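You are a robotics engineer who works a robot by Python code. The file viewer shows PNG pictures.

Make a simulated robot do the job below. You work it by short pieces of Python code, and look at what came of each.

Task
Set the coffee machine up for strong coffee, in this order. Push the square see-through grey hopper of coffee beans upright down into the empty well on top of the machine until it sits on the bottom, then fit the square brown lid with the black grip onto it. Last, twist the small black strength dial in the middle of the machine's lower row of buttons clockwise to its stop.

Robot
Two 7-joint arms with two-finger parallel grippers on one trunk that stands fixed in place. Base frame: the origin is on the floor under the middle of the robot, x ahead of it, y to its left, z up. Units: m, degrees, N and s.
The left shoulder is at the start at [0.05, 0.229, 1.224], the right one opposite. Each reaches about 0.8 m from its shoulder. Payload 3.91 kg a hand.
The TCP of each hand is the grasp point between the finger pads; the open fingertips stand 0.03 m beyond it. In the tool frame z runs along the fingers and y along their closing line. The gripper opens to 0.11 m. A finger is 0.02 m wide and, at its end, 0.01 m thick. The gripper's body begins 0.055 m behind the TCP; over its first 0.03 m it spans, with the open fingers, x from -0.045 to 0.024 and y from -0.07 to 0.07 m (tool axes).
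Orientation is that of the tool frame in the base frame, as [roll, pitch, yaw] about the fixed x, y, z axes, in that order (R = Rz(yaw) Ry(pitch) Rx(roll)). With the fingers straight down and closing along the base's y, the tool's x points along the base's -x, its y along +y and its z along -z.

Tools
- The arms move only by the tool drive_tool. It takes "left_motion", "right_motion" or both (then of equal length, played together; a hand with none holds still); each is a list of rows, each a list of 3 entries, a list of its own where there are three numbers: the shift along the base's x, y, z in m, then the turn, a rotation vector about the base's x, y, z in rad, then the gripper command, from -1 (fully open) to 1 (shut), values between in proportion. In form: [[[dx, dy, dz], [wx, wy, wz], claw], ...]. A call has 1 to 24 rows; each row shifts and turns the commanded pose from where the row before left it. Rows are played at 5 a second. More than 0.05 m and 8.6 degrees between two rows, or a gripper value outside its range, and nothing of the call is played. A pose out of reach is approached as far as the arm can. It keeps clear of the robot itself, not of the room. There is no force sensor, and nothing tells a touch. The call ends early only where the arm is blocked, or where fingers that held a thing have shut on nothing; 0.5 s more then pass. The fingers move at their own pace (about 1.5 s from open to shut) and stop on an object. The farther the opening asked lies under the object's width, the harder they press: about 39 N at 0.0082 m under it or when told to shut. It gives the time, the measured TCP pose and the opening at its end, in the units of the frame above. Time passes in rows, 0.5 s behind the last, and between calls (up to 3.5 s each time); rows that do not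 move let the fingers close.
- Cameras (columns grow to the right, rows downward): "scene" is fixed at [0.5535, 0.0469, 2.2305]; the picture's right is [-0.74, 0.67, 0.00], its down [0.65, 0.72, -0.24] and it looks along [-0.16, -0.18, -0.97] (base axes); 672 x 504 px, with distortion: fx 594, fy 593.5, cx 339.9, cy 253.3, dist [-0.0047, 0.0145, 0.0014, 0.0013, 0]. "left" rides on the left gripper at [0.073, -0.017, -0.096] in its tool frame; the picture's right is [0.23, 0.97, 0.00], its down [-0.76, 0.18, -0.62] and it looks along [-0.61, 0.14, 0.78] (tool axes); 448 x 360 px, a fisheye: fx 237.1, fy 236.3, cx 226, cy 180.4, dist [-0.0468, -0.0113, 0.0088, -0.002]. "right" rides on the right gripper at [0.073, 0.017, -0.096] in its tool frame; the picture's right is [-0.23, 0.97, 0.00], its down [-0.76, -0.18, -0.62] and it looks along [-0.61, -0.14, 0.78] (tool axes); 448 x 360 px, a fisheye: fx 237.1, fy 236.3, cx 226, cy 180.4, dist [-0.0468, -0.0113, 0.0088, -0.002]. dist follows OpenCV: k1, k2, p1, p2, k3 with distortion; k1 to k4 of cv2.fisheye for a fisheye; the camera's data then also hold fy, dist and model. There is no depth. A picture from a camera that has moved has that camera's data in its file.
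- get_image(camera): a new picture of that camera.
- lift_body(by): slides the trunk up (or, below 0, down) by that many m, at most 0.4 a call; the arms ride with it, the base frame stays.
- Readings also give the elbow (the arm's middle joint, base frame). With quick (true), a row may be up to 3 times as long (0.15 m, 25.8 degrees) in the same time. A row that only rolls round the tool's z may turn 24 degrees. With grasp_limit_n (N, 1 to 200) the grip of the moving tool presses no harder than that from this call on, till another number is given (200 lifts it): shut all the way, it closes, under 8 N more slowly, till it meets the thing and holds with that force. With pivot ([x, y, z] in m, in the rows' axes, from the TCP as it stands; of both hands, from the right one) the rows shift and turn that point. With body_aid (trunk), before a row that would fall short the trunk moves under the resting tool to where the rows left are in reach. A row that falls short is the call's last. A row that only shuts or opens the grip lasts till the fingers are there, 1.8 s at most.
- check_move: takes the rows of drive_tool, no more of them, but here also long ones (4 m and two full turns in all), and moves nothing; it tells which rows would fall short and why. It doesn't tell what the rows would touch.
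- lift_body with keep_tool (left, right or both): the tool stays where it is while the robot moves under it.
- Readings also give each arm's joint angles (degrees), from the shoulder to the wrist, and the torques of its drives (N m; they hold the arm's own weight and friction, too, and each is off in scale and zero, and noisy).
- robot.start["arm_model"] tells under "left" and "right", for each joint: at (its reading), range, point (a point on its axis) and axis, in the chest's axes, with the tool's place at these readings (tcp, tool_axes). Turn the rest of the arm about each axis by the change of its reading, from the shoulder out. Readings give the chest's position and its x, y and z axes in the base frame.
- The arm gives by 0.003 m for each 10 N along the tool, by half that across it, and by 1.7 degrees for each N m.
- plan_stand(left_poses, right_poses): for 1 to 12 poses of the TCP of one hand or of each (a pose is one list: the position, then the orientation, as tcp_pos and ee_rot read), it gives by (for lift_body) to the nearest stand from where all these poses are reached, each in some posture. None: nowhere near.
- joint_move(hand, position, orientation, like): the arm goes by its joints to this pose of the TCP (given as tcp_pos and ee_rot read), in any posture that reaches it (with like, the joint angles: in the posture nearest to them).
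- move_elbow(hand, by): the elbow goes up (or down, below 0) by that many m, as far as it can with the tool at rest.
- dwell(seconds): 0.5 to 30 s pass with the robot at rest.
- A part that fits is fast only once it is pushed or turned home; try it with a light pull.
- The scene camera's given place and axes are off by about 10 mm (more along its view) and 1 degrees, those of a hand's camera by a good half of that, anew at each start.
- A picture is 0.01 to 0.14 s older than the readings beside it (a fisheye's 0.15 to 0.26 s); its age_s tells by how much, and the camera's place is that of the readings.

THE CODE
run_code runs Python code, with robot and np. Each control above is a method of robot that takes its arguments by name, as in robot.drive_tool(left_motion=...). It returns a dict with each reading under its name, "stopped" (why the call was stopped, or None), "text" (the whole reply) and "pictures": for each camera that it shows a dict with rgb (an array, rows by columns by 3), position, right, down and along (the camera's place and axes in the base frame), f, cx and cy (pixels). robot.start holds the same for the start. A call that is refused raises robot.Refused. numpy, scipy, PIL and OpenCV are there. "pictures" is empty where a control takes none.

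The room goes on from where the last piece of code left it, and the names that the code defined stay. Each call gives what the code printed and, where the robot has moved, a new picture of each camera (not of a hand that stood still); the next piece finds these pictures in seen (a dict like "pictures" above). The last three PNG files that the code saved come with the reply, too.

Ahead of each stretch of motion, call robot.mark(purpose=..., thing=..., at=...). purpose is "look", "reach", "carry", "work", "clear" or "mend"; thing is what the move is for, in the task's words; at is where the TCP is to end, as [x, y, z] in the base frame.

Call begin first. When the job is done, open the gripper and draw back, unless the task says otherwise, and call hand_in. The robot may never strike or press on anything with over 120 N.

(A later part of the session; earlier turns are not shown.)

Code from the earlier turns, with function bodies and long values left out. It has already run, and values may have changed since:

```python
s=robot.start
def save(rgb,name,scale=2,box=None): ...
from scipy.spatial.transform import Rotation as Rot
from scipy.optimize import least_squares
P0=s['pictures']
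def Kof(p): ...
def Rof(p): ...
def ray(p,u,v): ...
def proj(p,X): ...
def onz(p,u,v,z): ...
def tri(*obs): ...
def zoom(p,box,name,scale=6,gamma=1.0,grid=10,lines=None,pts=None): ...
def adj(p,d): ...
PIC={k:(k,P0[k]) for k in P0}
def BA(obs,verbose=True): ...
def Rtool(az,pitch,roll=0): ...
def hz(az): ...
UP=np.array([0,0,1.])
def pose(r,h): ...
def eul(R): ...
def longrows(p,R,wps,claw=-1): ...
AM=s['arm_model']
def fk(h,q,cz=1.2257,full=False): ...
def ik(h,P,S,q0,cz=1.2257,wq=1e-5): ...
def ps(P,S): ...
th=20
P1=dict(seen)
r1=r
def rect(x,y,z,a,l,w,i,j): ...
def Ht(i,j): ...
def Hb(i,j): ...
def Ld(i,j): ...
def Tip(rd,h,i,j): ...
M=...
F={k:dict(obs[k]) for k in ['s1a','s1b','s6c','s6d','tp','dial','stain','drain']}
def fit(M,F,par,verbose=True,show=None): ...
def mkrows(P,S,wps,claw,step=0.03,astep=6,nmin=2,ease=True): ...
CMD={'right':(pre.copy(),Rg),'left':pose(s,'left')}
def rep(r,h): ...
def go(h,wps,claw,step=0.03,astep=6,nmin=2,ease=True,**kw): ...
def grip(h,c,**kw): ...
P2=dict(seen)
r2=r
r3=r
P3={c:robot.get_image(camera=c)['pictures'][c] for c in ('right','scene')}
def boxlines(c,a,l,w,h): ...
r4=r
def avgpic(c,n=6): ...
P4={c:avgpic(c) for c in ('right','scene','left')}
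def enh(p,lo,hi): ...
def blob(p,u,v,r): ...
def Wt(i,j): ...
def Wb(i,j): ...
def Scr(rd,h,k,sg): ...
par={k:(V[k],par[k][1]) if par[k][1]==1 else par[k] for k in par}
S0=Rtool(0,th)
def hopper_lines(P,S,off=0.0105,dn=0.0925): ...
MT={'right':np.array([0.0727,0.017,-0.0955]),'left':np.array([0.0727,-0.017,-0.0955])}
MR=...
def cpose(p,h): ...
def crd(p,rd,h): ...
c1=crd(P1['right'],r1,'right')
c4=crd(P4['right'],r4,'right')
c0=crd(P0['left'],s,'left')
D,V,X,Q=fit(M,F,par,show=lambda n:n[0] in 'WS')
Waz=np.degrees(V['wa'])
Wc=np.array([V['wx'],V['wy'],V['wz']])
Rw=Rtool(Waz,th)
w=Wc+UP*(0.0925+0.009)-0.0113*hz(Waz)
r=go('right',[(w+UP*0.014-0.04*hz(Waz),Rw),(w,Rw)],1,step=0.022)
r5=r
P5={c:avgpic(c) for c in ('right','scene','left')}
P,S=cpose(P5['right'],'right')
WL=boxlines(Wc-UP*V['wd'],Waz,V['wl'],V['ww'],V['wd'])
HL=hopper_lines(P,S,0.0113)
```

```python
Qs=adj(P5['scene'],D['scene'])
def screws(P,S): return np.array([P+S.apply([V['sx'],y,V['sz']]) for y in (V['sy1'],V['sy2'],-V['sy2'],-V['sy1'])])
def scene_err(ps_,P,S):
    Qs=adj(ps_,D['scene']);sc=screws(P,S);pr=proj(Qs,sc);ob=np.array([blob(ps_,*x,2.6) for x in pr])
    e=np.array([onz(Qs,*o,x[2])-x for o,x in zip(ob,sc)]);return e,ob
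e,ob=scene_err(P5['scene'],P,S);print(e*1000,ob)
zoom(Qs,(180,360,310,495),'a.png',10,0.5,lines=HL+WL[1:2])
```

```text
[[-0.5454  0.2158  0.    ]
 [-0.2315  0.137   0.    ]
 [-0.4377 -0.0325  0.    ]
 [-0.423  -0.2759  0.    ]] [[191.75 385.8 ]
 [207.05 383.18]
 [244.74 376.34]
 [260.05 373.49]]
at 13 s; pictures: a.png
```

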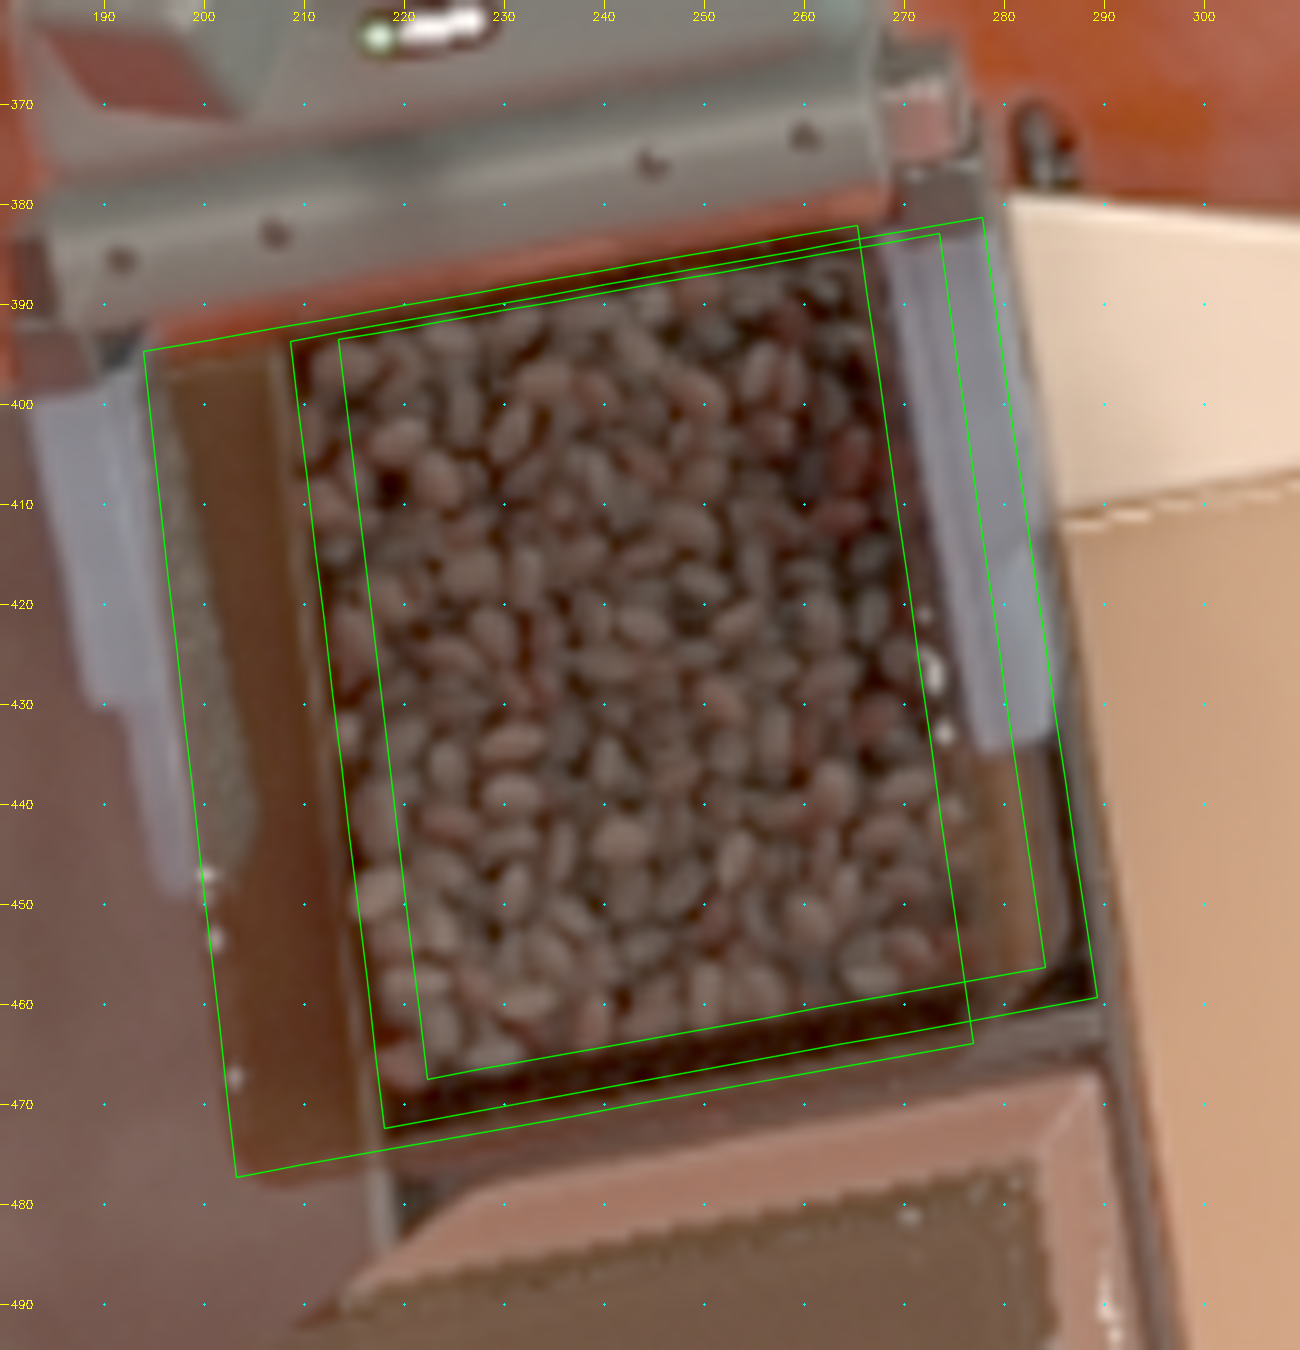

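```python
def force(r,r0,h):
    P,S,pts,axs=fk(h,r[h+'_joint angles'],r['chest position'][2],True)
    J=np.c_[np.cross(axs,P-pts),axs];dt=np.array(r[h+'_joint torques'])-np.array(r0[h+'_joint torques'])
    Wt_=np.diag(1/np.array([.6,.6,.4,.4,.12,.12,.08]))
    A=np.r_[Wt_@J,np.diag([1/30]*3+[1/1.]*3)]
    f=-np.linalg.lstsq(A,np.r_[Wt_@dt,np.zeros(6)],rcond=None)[0];print('   force on hand',np.round(f[:3],1),'moment',np.round(f[3:],2));return f
CMD['right']=(P+[-0.0002,0,0],S)
robot.mark(purpose='work',thing='hopper of coffee beans',at=[float(w[0]),float(w[1]),1.338])
at=lambda z:np.array([w[0],w[1],z])
r=go('right',[(at(1.377),Rw),(at(1.343),Rw)],1,step=0.006);force(r,r5,'right');r6=r
```

```text
stopped None pos [ 0.6913 -0.0318  1.3435] err mm [-0.1 -0.2  0.5] rot err [-0.25 -0.41 -0.14] grip 0.1022
   q [91.4, 18.8, -62.8, 53.4, -73.6, 49.6, -32.5] tau [18.96, -0.3, 7.1, 2.0, 0.68, -1.22, -0.02] chest [0.0005, 0.0009, 1.2814]
   force on hand [-4.  -0.4 -1.5] moment [ 0.18 -0.37 -0.82]
at 15 s; pictures: scene, right
```

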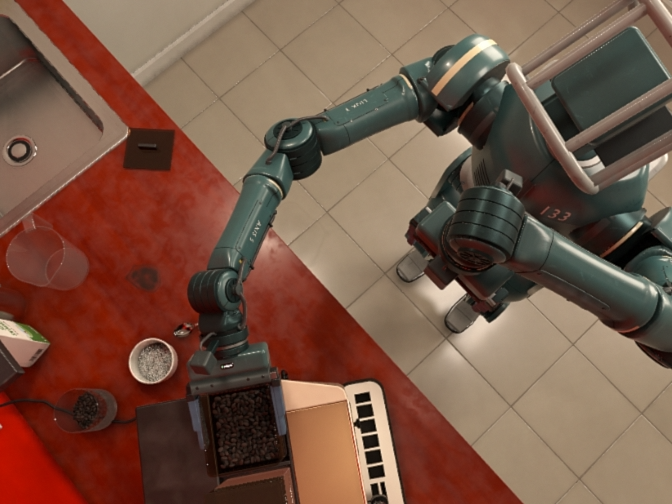

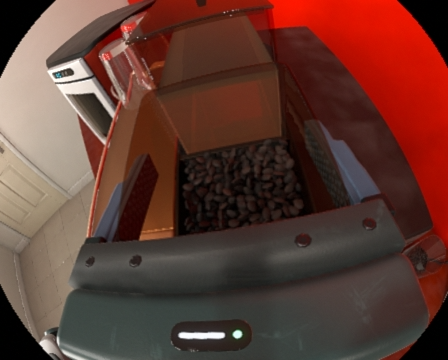

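```python
P6=dict(seen);print(cpose(P6['right'],'right')[0])
r=go('right',[(at(1.335),Rw)],1,step=0.003,ease=False);force(r,r6,'right');r7=r
P7={'right':avgpic('right',3)};print(cpose(P7['right'],'right')[0])
```

```text
[ 0.6926 -0.0315  1.344 ]
stopped None pos [ 0.6914 -0.031   1.3417] err mm [0.  0.6 6.7] rot err [0.04 0.06 0.06] grip 0.1022
   q [91.2, 18.8, -62.8, 53.5, -73.4, 49.6, -32.2] tau [13.13, -0.32, 2.72, 2.08, 0.07, 0.53, -0.18] chest [-0.0, -0.0007, 1.2809]
   force on hand [ 5.2  0.6 10.7] moment [-0.05  0.38  0.33]
[ 0.6924 -0.0307  1.3424]
at 16 s; pictures: scene
```

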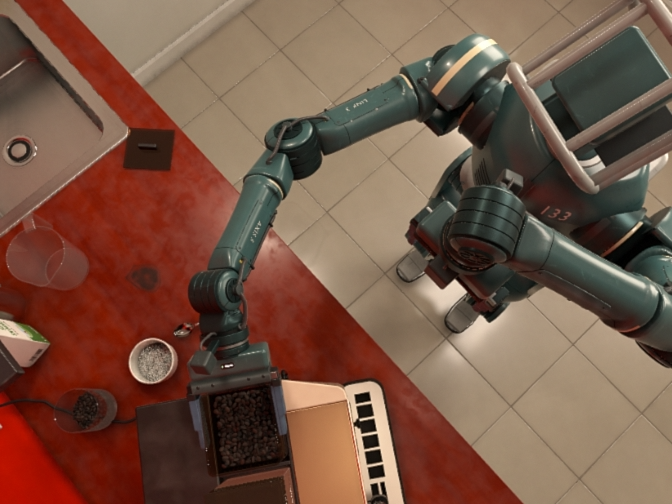

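```python
r=go('right',[(at(1.326),Rw)],1,step=0.003,ease=False);force(r,r6,'right');r8=r
P8={'right':avgpic('right',3)};print(cpose(P8['right'],'right')[0])
zoom(P7['right'],(110,0,360,250),'a.png',4,0.5,grid=20);zoom(P8['right'],(110,0,360,250),'b.png',4,0.5,grid=20)
```

```text
stopped None pos [ 0.6905 -0.0318  1.3422] err mm [-0.9 -0.2 16.2] rot err [ 0.02  0.03 -0.03] grip 0.1022
   q [91.0, 18.9, -62.8, 53.5, -73.4, 49.5, -32.3] tau [4.09, -0.17, -1.96, 1.95, -0.56, 2.24, -0.21] chest [-0.0016, -0.0004, 1.2816]
   force on hand [12.1  1.7 26.1] moment [-0.9   1.25  1.01]
[ 0.6911 -0.0317  1.3404]
at 17 s; pictures: scene, a.png, b.png
```

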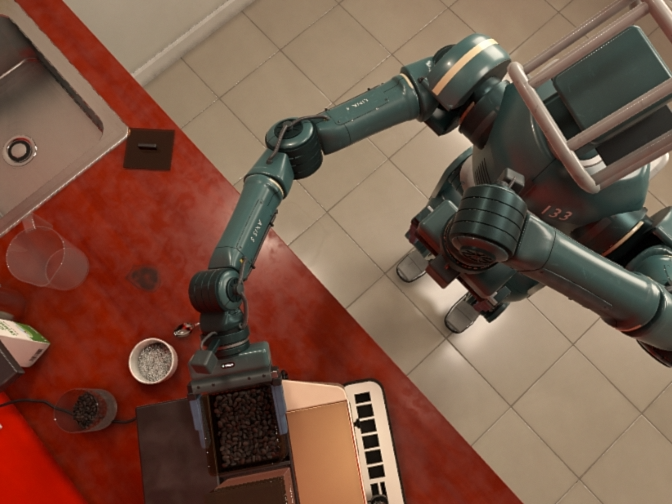

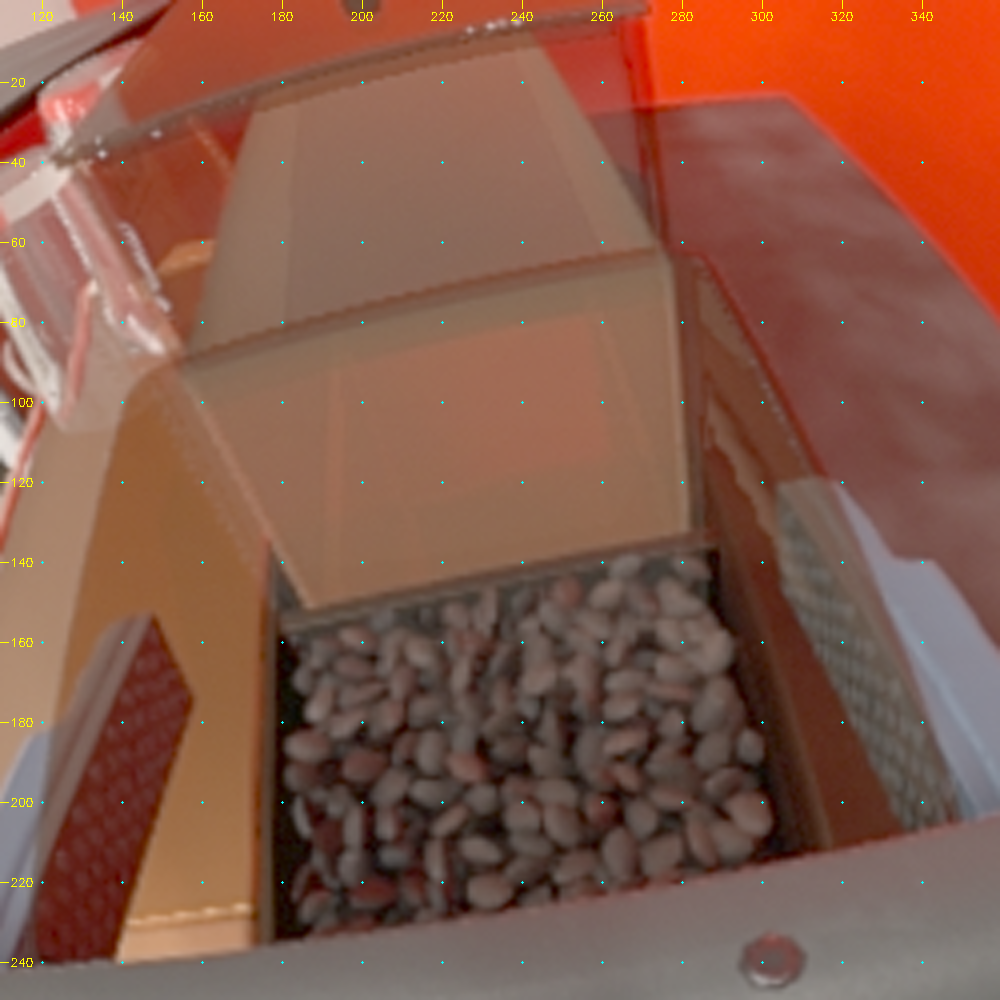

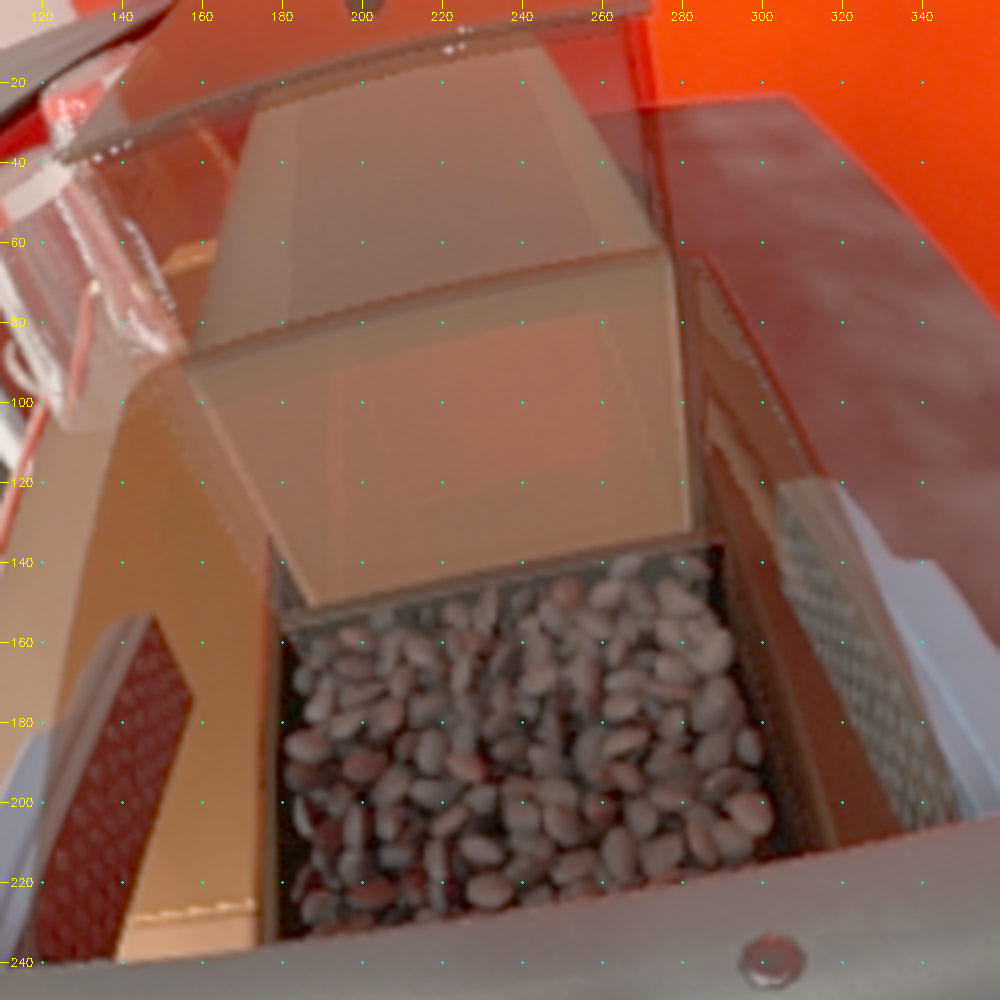

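```python
robot.mark(purpose='clear',thing='hopper of coffee beans',at=(at(1.36)-0.10*hz(Waz)).tolist())
rows=mkrows(*CMD['right'],[(at(1.3405),Rw)],1,step=0.008,ease=False)+[[[0,0,0],[0,0,0],-1]]
r=robot.drive_tool(right_motion=rows);CMD['right']=(at(1.3405),Rw);rep(r,'right');r9=r
P9={c:avgpic(c,4) for c in ('right','scene')}
def lidtcp(c,az,t,clear=0.002,adv=0.008):
    S=Rtool(az,t);return np.array(c)+UP*clear+adv*hz(az)-S.apply([-0.01,0,0.03]),S
Lc=np.array([V['lx'],V['ly'],0.918]);Laz=np.degrees(V['la'])
for t in (25,28,30,33):
    a,Sa=lidtcp(Lc,Laz,t);b,Sb=lidtcp([Wc[0],Wc[1],1.368],Waz,t)
    print(t,robot.check_move(right_motion=longrows(*CMD['right'],[(at(1.36)-0.10*hz(Waz),Rw),(a+UP*0.06,Sa),(a,Sa),(a+UP*0.06,Sa),(b+UP*0.025-0.14*hz(Waz),Sb),(b+UP*0.015,Sb),(b,Sb)]))['text'])
```

```text
stopped None pos [ 0.6917 -0.0314  1.342 ] err mm [0.3 0.2 1.5] rot err [-0.23 -0.38 -0.15] grip 0.1099
   q [91.3, 18.7, -62.9, 53.4, -73.6, 49.6, -32.4] tau [17.07, 0.39, 5.54, 2.19, 0.33, -0.87, -0.01] chest [0.0005, 0.0004, 1.2818]
25 right hand would fall short: row 2, 3, 4, 5 (row 2: joint 5 at its end (1 is at the shoulder); short by 0.089 m and 13.0 degrees; another posture of the arm reaches the last pose; with body_aid the robot looks for a place from which the rows are in reach)
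28 right hand would fall short: row 2, 3, 4, 5 (row 2: joint 5 at its end (1 is at the shoulder); short by 0.058 m and 9.0 degrees; another posture of the arm reaches the last pose; with body_aid the robot looks for a place from which the rows are in reach)
30 right hand would fall short: row 3, 4 (row 3: joint 5 at its end (1 is at the shoulder); short by 0.05 m and 1.0 degrees; another posture of the arm reaches the last pose; with body_aid the robot looks for a place from which the rows are in reach)
33 every row is in reach
at 18 s; pictures: scene, right
```

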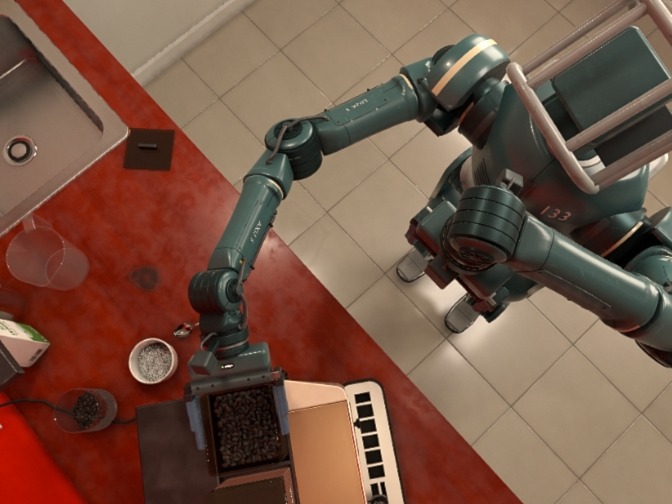

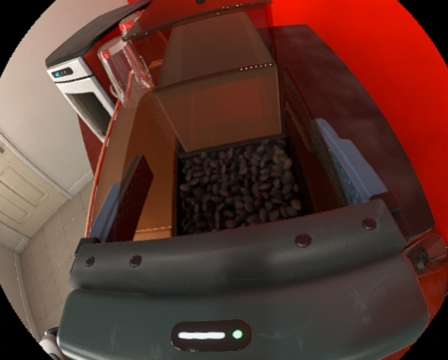

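```python
cz=1.2818
def ik3(h,P,S,q0,q3,cz):
    lo,hi=np.array(AM[h]['range']).T;q0=np.clip(q0,lo+1e-3,hi-1e-3)
    def r_(q):
        a,b=fk(h,q,cz);return np.r_[a-P,0.2*(b*S.inv()).as_rotvec(),1e-3*(q[2]-q3)]
    o=least_squares(r_,q0,bounds=(lo,hi));return o.x,np.linalg.norm(o.fun[:6])
a,Sa=lidtcp(Lc,Laz,32);b,Sb=lidtcp([Wc[0],Wc[1],1.368],Waz,32)
for q3 in (-110,-90,-70,-50,-30,-10,10,30,50):
    q,e=ik3('right',a,Sa,np.array([44,60,q3,50,-90,25,-20.]),q3,cz);print(np.round(q),round(e,4),fk('right',q,cz,True)[2][3])
print(ik('right',b+UP*0.015,Sb,np.array(r9['right_joint angles']),cz))
ret=at(1.352)-0.10*hz(Waz)
for t in (30,32,33,35):
    a,Sa=lidtcp(Lc,Laz,t);b,Sb=lidtcp([Wc[0],Wc[1],1.368],Waz,t)
    ap=a+UP*0.045-0.02*hz(Laz)
    print(t,robot.check_move(right_motion=longrows(*CMD['right'],[(ret,Rw),(ap,Sa),(a,Sa),(a+UP*0.06,Sa),(b+UP*0.025-0.14*hz(Waz),Sb),(b+UP*0.015,Sb),(b,Sb)]))['text'])
```

```text
[  69.   70. -110.   64.   11.  -30.  -67.] 0.0 [ 0.1637 -0.5116  1.229 ]
[  57.   70.  -90.   63. -164.   30.   99.] 0.0058 [ 0.1518 -0.5127  1.2126]
[  43.   70.  -70.   63. -164.   31.   90.] 0.0056 [ 0.1402 -0.5116  1.194 ]
[  31.   67.  -50.   63. -164.   32.   80.] 0.0059 [ 0.1295 -0.5073  1.1722]
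[  21.   63.  -30.   63. -164.   33.   68.] 0.0068 [ 0.1203 -0.4978  1.145 ]
[  15.   55.  -11.   63. -164.   35.   52.] 0.0089 [ 0.1152 -0.4795  1.1113]
[  14.   46.    7.   63. -164.   36.   33.] 0.0128 [ 0.1195 -0.4502  1.0756]
[  16.   35.   24.   63. -164.   37.   11.] 0.0181 [ 0.1371 -0.412   1.0464]
[  23.   25.   41.   62. -164.   37.  -12.] 0.0244 [ 0.1691 -0.3688  1.0311]
(array([107.2426,   5.3704, -64.4917,  24.6261, -73.1697,  69.4694,
       -36.804 ]), np.float64(7.825501896524584e-06))
30 right hand would fall short: row 2, 3, 4 (row 2: joint 5 at its end (1 is at the shoulder); short by 0.058 m and 9.0 degrees; another posture of the arm reaches the last pose; with body_aid the robot looks for a place from which the rows are in reach)
32 right hand would fall short: row 3 (row 3: joint 5 at its end (1 is at the shoulder); short by 0.013 m and 1.0 degrees; another posture of the arm reaches the last pose; with body_aid the robot looks for a place from which the rows are in reach)
33 every row is in reach
35 every row is in reach
at 18 s; pictures: scene
```

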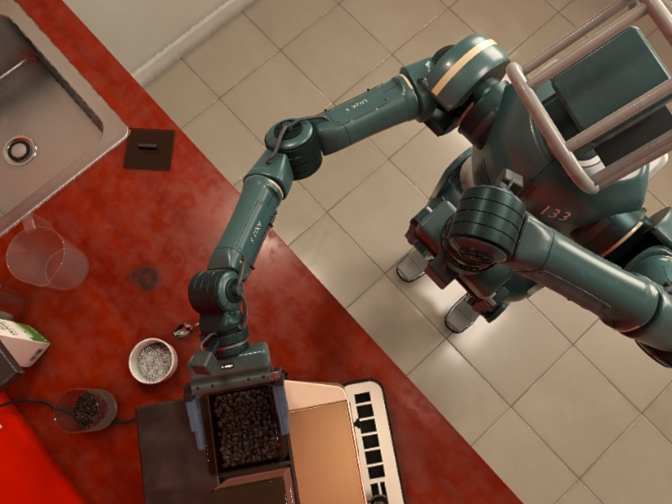

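```python
tl=30
a,Sa=lidtcp(Lc,Laz,tl);b,Sb=lidtcp([Wc[0],Wc[1],1.368],Waz,tl)
ap=a+UP*0.06-0.035*hz(Laz)
ret=at(1.355)-0.105*hz(Waz)
qr,e=ik('right',ret,Rw,np.array(r9['right_joint angles']),cz)
qa,e2=ik3('right',ap,Sa,np.array([37,68,-60,64,10,-31,-95.]),-70,cz);print(qr,e,qa,e2)
for u in np.linspace(0,1,9):
    P,S,pts,_=fk('right',qr+(qa-qr)*u,cz,True);print(P,S.as_matrix()[:,2],S.as_matrix()[:,1],pts[3],pts[5])
print(ik('right',a,Sa,qa,cz))
```

```text
[ 88.7718  37.4756 -60.1651  73.4927 -70.8147  53.0706 -27.4364] 1.3610243613943692e-06 [ 43.0847  81.0798 -70.      83.4557  11.6015 -40.9549 -82.2362] 2.328931374766007e-10
[ 0.6355 -0.1205  1.355 ] [ 0.5003  0.7954 -0.342 ] [ 0.8465 -0.5324 -0.    ] [ 0.3058 -0.4023  1.2847] [ 0.5405 -0.2716  1.42  ]
[ 0.652  -0.1576  1.3312] [ 0.5686  0.8012 -0.1868] [ 0.8046 -0.5889 -0.0766] [ 0.2875 -0.4257  1.2609] [ 0.544  -0.3099  1.3668]
[ 0.6681 -0.2085  1.3025] [ 0.6802  0.7302 -0.064 ] [ 0.7155 -0.6804 -0.1585] [ 0.265  -0.4474  1.2412] [ 0.5389 -0.3473  1.3147]
[ 0.6796 -0.2724  1.2653] [0.8108 0.5853 0.0005] [ 0.5681 -0.7867 -0.2418] [ 0.2393 -0.4671  1.2264] [ 0.5256 -0.3836  1.2653]
[ 0.6806 -0.3468  1.2184] [ 0.9259  0.3777 -0.0073] [ 0.3569 -0.8811 -0.3103] [ 0.2114 -0.4846  1.217 ] [ 0.5047 -0.4187  1.2198]
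[ 0.665  -0.428   1.1632] [ 0.9883  0.1267 -0.0854] [ 0.0907 -0.9362 -0.3397] [ 0.1823 -0.4999  1.2133] [ 0.4773 -0.4521  1.1795]
[ 0.6279 -0.5106  1.1044] [ 0.9662 -0.1415 -0.2155] [-0.2042 -0.9302 -0.3051] [ 0.1532 -0.5128  1.2154] [ 0.4443 -0.4838  1.1454]
[ 0.5669 -0.5889  1.0487] [ 0.8417 -0.3969 -0.3662] [-0.4855 -0.8531 -0.1911] [ 0.1253 -0.5231  1.2231] [ 0.407  -0.5136  1.1183]
[ 0.4837 -0.6569  1.0037] [ 0.6152 -0.6095 -0.5   ] [-0.7038 -0.7104  0.    ] [ 0.0996 -0.5308  1.2363] [ 0.3668 -0.5411  1.0987]
(array([ 41.8247,  69.5544, -70.4037,  63.9679,   6.1789, -31.895 ,
       -79.9617]), np.float64(1.2924823806980377e-06))
at 18 s; pictures: none, as the robot has not moved
```

```python
r=go('right',[(ret,Rw)],lambda u:-1 if u<0.99 else 0.25,step=0.025);r10=r
P10={c:avgpic(c,5) for c in ('right','scene','left')}
robot.mark(purpose='reach',thing='brown lid with the black grip',at=a.tolist())
r=robot.joint_move(hand='right',position=ap.tolist(),orientation=eul(Sa).tolist(),like=qa.tolist());CMD['right']=(ap,Sa);rep(r,'right');r11=r
P11={c:avgpic(c,5) for c in ('right','scene')}
zoom(P11['right'],(130,60,340,250),'a.png',7,0.55)
zoom(P10['scene'],(185,365,300,490),'b.png',11,0.5,grid=5)
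zoom(P10['right'],(140,20,340,230),'c.png',6,0.45)
```

```text
stopped None pos [ 0.6365 -0.1205  1.3551] err mm [ 1.  -0.   0.1] rot err [-0.   -0.    0.07] grip 0.0416
   q [88.5, 37.4, -59.9, 73.7, -71.1, 52.9, -27.3] tau [15.01, -0.26, 6.46, 1.22, 0.32, -0.8, 0.01] chest [0.0007, 0.0003, 1.2819]
stopped None pos [ 0.4842 -0.6569  1.0033] err mm [ 0.5 -0.  -0.4] rot err [ 0.25 -0.11  0.17] grip 0.0416
   q [41.7, 81.1, -68.8, 83.8, 11.2, -40.9, -81.8] tau [7.66, 9.25, 6.69, 0.18, -0.49, -0.22, -0.05] chest [0.0005, -0.0001, 1.2823]
at 23 s; pictures: scene, right, a.png, b.png, c.png
```

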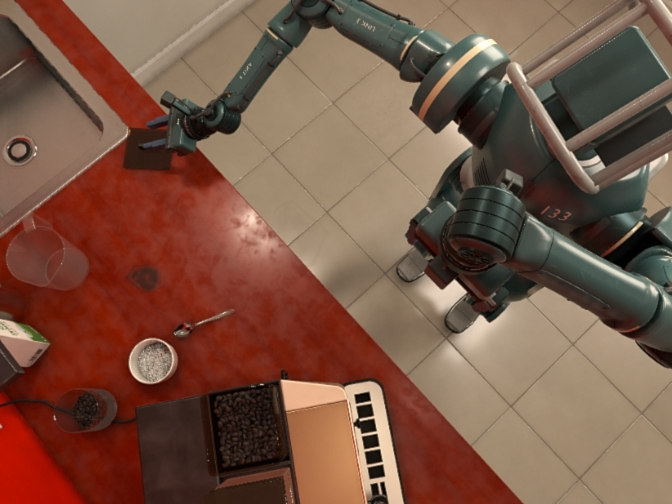

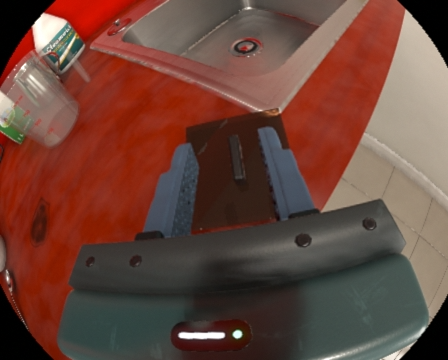

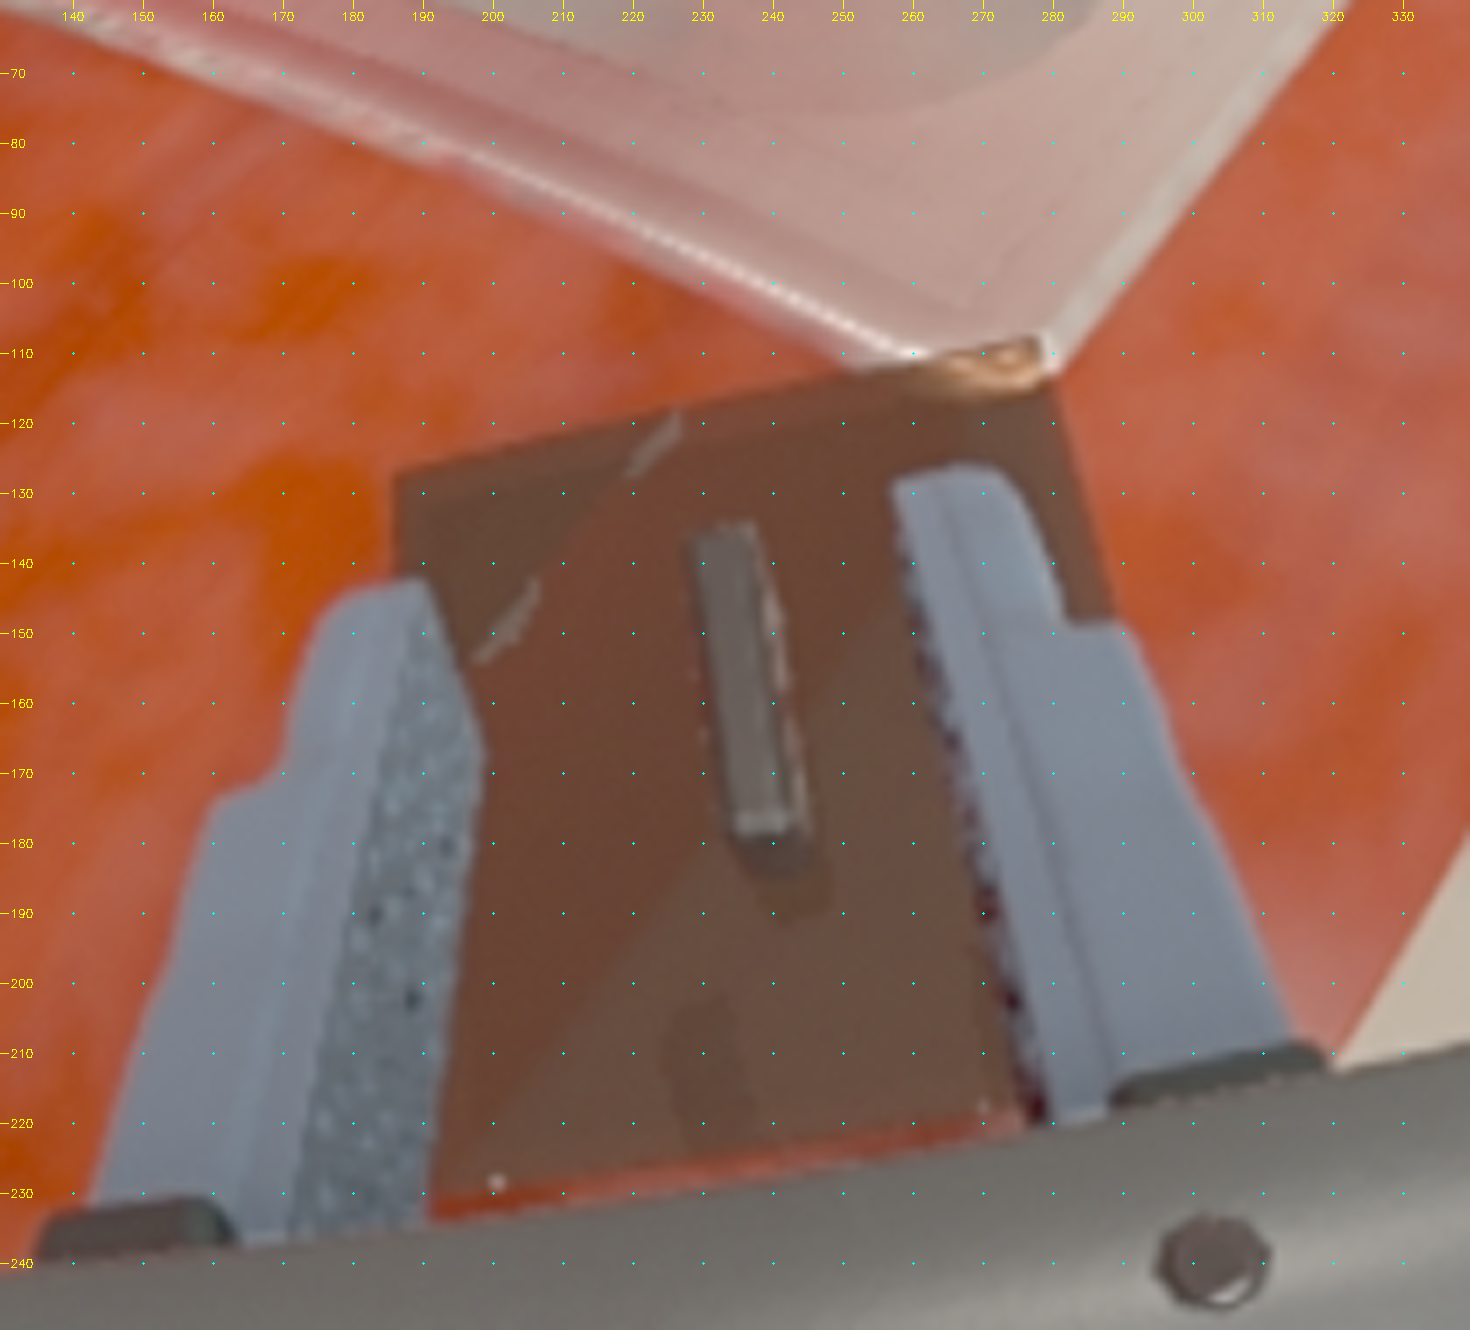

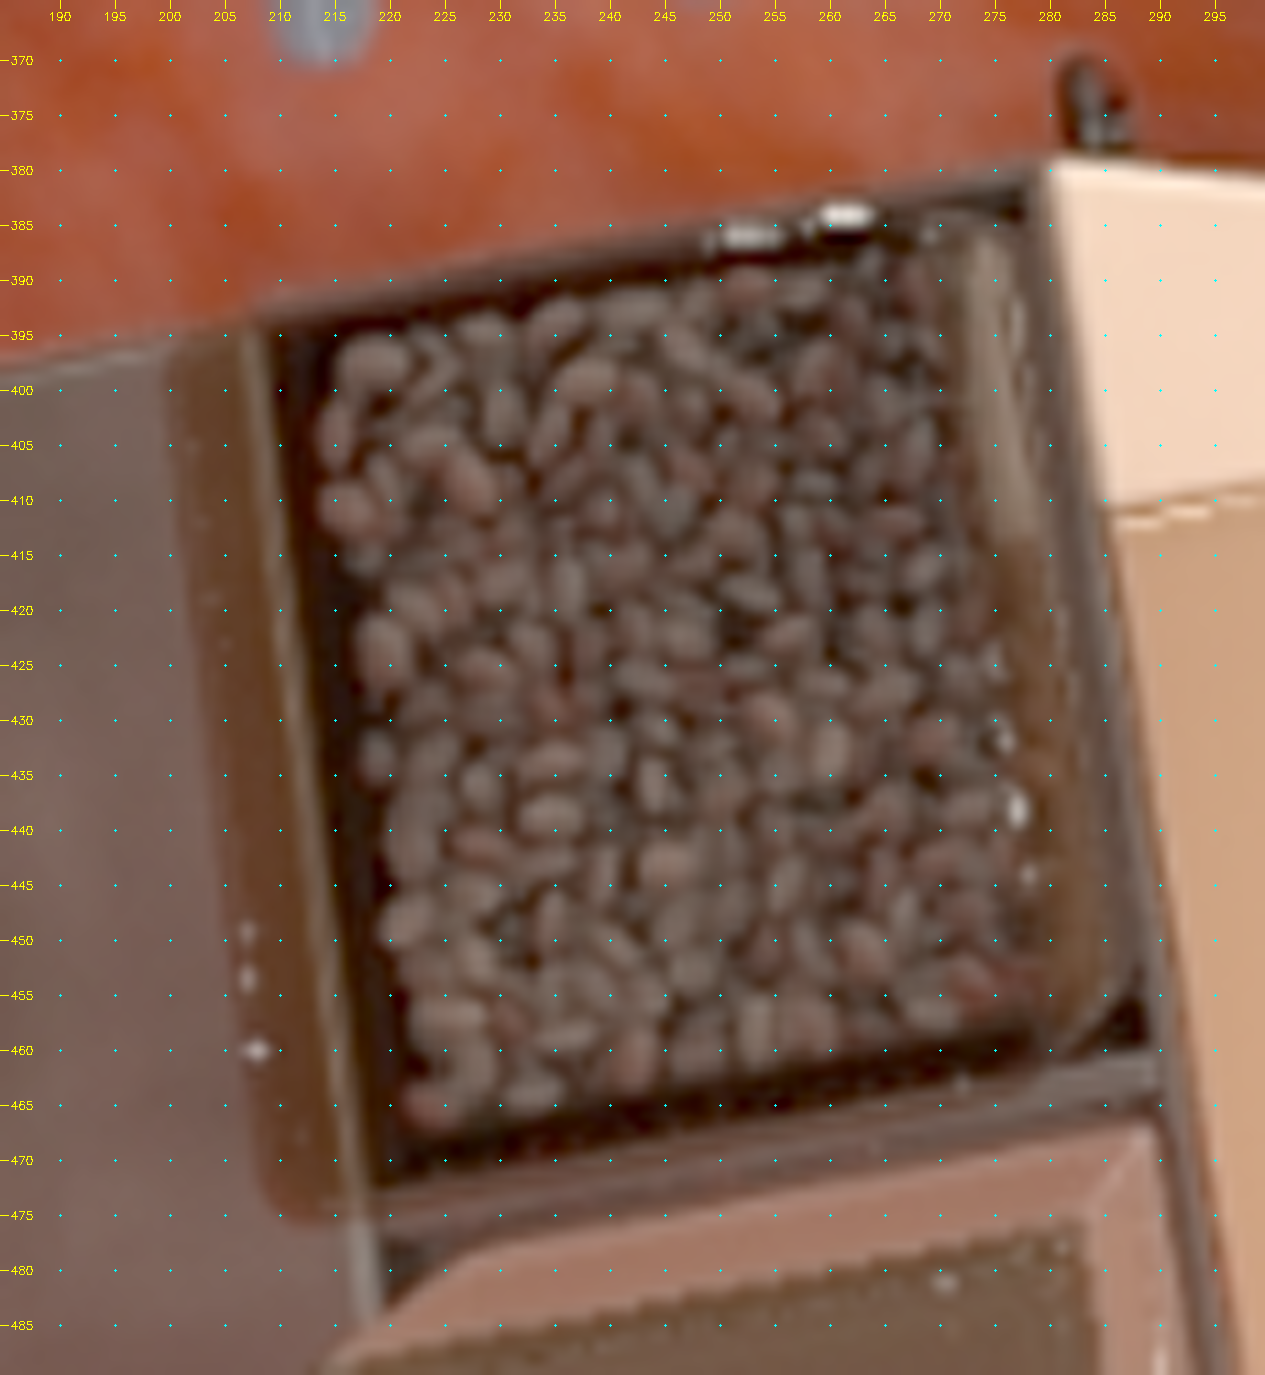

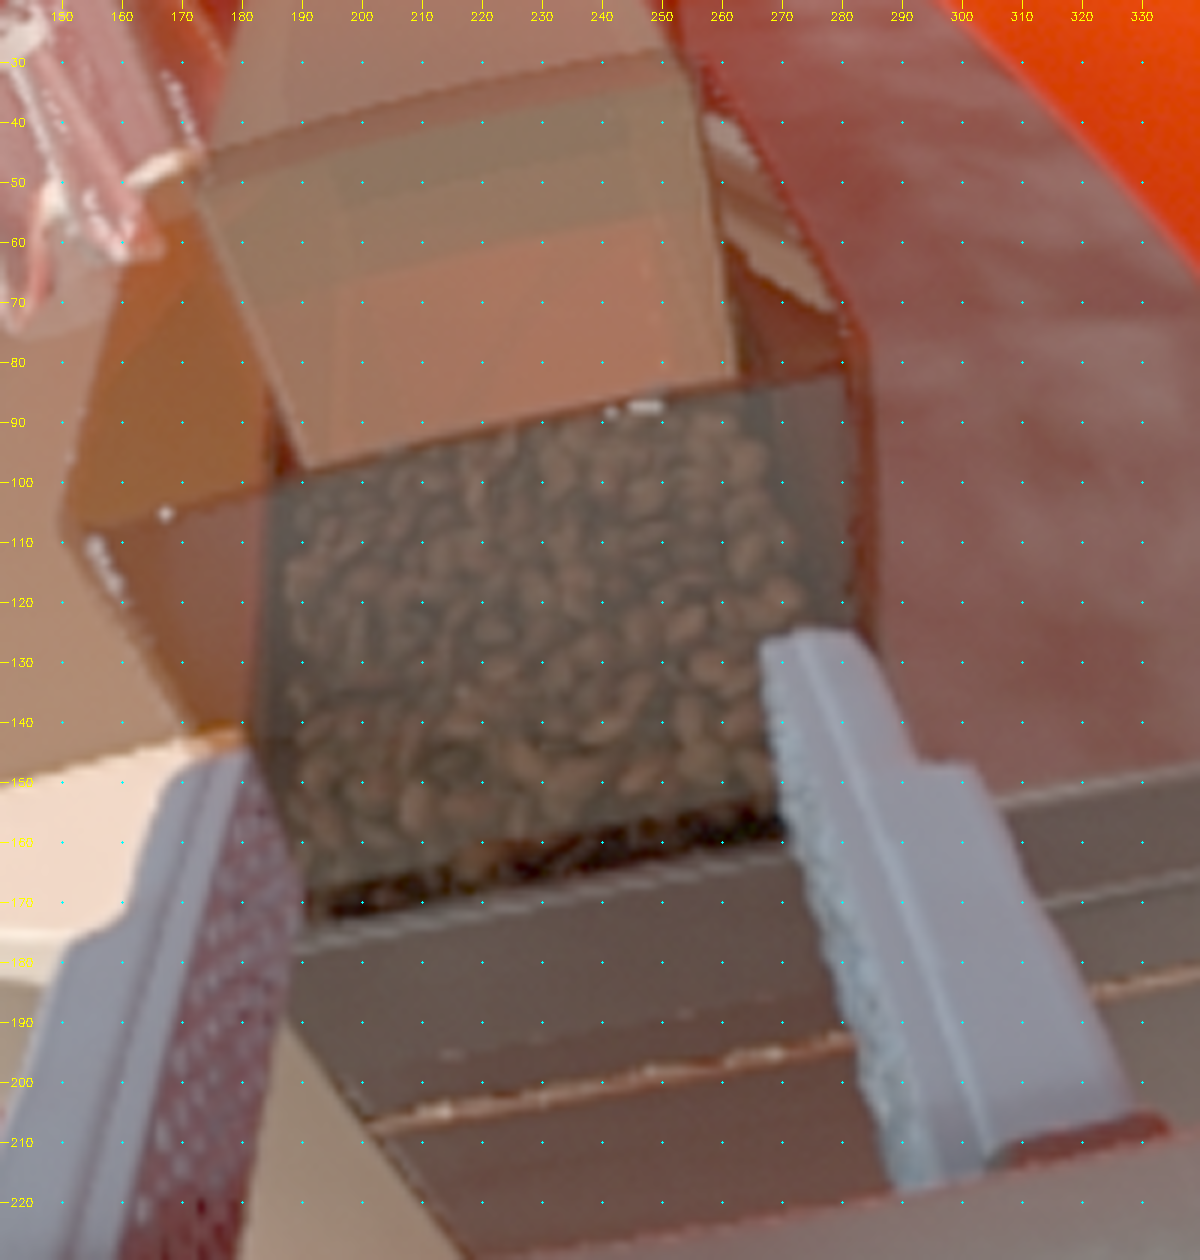

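```python
PIC['r11']=('right',P11['right']);PIC['r10']=('right',P10['right']);PIC['s10']=('scene',P10['scene'])
par={k:(V[k],par[k][1]) if par[k][1]==1 else par[k] for k in par}
par.update({'gl':(0.042,1),'gw':(0.01,1),'gh':(0.015,1),'e1':(0.6,10),'e2':(-0.5,10)})
def Gt(i,j,k=1): return lambda v:rect(v['lx'],v['ly'],v['lz']+k*v['gh'],v['la'],v['gl'],v['gw'],i,j)
M['L1'][1]['r11']=(277.5,107.3);M['L4'][1]['r11']=(185.7,126.8)
M.update({'G1':(Gt(1,1),{'r11':(227.7,135.3),'scene':(137.3,146.5)}),'G2':(Gt(1,-1),{'r11':(237.7,133.8),'scene':(137.5,143)}),
'G3':(Gt(-1,1),{'r11':(234,179.3),'scene':(155.5,147.2)}),'G4':(Gt(-1,-1),{'r11':(245,177.5),'scene':(155.7,143.7)}),
'G5':(Gt(-1,0,0),{'r11':(240.5,184.7)}),'G6':(Gt(-1,1,0),{'scene':(157,149.7)}),
'Le1':(lambda v:rect(v['lx'],v['ly'],v['lz'],v['la'],v['ll'],v['lw'],-1,v['e1']),{'r11':(200,229.5)}),
'Le2':(lambda v:rect(v['lx'],v['ly'],v['lz'],v['la'],v['ll'],v['lw'],-1,v['e2']),{'r11':(270,218.2)})})
F['drain']['r11']=(246.5,47,1.5)
D,V,X,Q=fit(M,F,par,show=lambda n:n[0] in 'LGd');print(np.degrees(V['la']))
print(cpose(P11['right'],'right')[0],ap)
```

```text
scene [-0.0116  0.0057  0.009  -0.0021 -0.0005  0.0061] [0.0011 0.002  0.0023 0.0018 0.0011 0.0016]
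left [ 0.0024 -0.001   0.0027 -0.006   0.0038  0.0041] [0.0004 0.0006 0.0007 0.0022 0.0018 0.0017]
right [-0.0021  0.0004 -0.0043 -0.0052  0.0115  0.0047] [0.0002 0.0006 0.0007 0.0014 0.0011 0.0016]
{'zc': (0.9134, 0.0016), 'hx': (0.5232, 0.0004), 'hy': (-0.3322, 0.0006), 'ha': (1.2622, 0.0044), 'hl': (0.1059, 0.0009), 'hw': (0.097, 0.0007), 'hh': (0.1153, 0.0015), 'hl0': (0.1086, 0.0015), 'hw0': (0.0932, 0.0011), 'lx': (0.5165, 0.0008), 'ly': (-0.6881, 0.0007), 'lz': (0.9174, 0.0019), 'la': (-0.7801, 0.0054), 'll': (0.112, 0.001), 'lw': (0.101, 0.0011), 'ft': (0.0294, 0.0006), 'fw': (0.0092, 0.0002), 'wx': (0.6977, 0.0007), 'wy': (-0.0219, 0.0008), 'wz': (1.2788, 0.0014), 'wa': (1.0076, 0.0053), 'wl': (0.1165, 0.0011), 'ww': (0.1081, 0.0008), 'wd': (0.0312, 0.0015), 'sx': (0.0225, 0.0006), 'sz': (-0.0632, 0.0007), 'sy1': (0.0454, 0.0003), 'sy2': (0.0249, 0.0002), 'gl': (0.0433, 0.0007), 'gw': (0.0092, 0.0006), 'gh': (0.0169, 0.0009), 'e1': (0.8442, 0.0177), 'e2': (-0.3902, 0.0152)}
L1 [ 0.5208 -0.7634  0.9174] {'scene': [0.4, 0.5], 'right': [0.2, -0.2], 'left': [0.1, 0.3], 'r11': [0.3, -0.0]}
L2 [ 0.4411 -0.6846  0.9174] {'scene': [0.1, -0.2], 'right': [0.2, -0.8], 'left': [-0.0, -0.4]}
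L3 [ 0.5121 -0.6128  0.9174] {'scene': [0.4, -1.0], 'right': [0.4, 0.0], 'left': [-0.2, -0.6]}
L4 [ 0.5918 -0.6916  0.9174] {'scene': [-0.3, -0.4], 'left': [-0.1, 0.2], 'r11': [-0.4, -0.5]}
G1 [ 0.5351 -0.7001  0.9343] {'r11': [-0.2, 0.5], 'scene': [-0.3, 0.1]}
G2 [ 0.5286 -0.7066  0.9343] {'r11': [-0.3, 0.0], 'scene': [-0.0, -0.0]}
G3 [ 0.5043 -0.6696  0.9343] {'r11': [-0.2, -0.0], 'scene': [-0.1, 0.1]}
G4 [ 0.4978 -0.6761  0.9343] {'r11': [-0.4, -0.2], 'scene': [0.2, -0.0]}
G5 [ 0.501  -0.6728  0.9174] {'r11': [1.4, 0.1]}
G6 [ 0.5043 -0.6696  0.9174] {'scene': [0.6, 0.5]}
Le1 [ 0.5066 -0.6184  0.9174] {'r11': [-0.1, -0.5]}
Le2 [ 0.4628 -0.6627  0.9174] {'r11': [-0.0, -0.3]}
dial [0.5735 0.0927 1.1326] {'scene': [-0.2, 0.0], 'left': [0.2, -0.0], 'right': [0.3, -0.0], 'l4': [-0.2, -0.1]}
drain [ 0.7721 -1.0209  0.7362] {'scene': [-0.0, 0.0], 'right': [0.1, -0.4], 'left': [0.1, 0.1], 'r11': [0.0, -1.1]}
-44.6936342847529
[ 0.4836 -0.6554  1.0027] [ 0.4837 -0.6569  1.0037]
at 23 s; pictures: none, as the robot has not moved
```

```python
Lc=np.array([V['lx'],V['ly'],V['lz']]);Laz=np.degrees(V['la'])
a,Sa=lidtcp(Lc,Laz,tl,clear=0.0022,adv=0.007)
off=ap-cpose(P11['right'],'right')[0];off[2]=0
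a=a+off
r=go('right',[(a+UP*0.015-0.003*hz(Laz),Sa),(a,Sa)],0.25,step=0.014);r12=r;force(r,r11,'right')
P12={c:avgpic(c,4) for c in ('right',)}
LL=boxlines(Lc-UP*0.003,Laz,V['ll'],V['lw'],0.003)[1:2]+boxlines(Lc,Laz,V['gl'],V['gw'],V['gh'])
zoom(adj(P12['right'],D['right']),(120,60,340,250),'a.png',6,0.55,lines=LL)
```

```text
stopped None pos [ 0.5078 -0.6794  0.9434] err mm [1.2 0.3 0.1] rot err [ 0.21 -0.21  0.31] grip 0.0416
   q [40.1, 69.5, -68.5, 64.6, 5.2, -32.1, -79.5] tau [7.71, 8.71, 4.7, 0.33, -0.14, -0.1, 0.0] chest [0.0001, 0.0004, 1.2823]
   force on hand [ 1.1 -0.3  2.2] moment [-0.17 -0.05 -0.09]
at 25 s; pictures: scene, right, a.png
```

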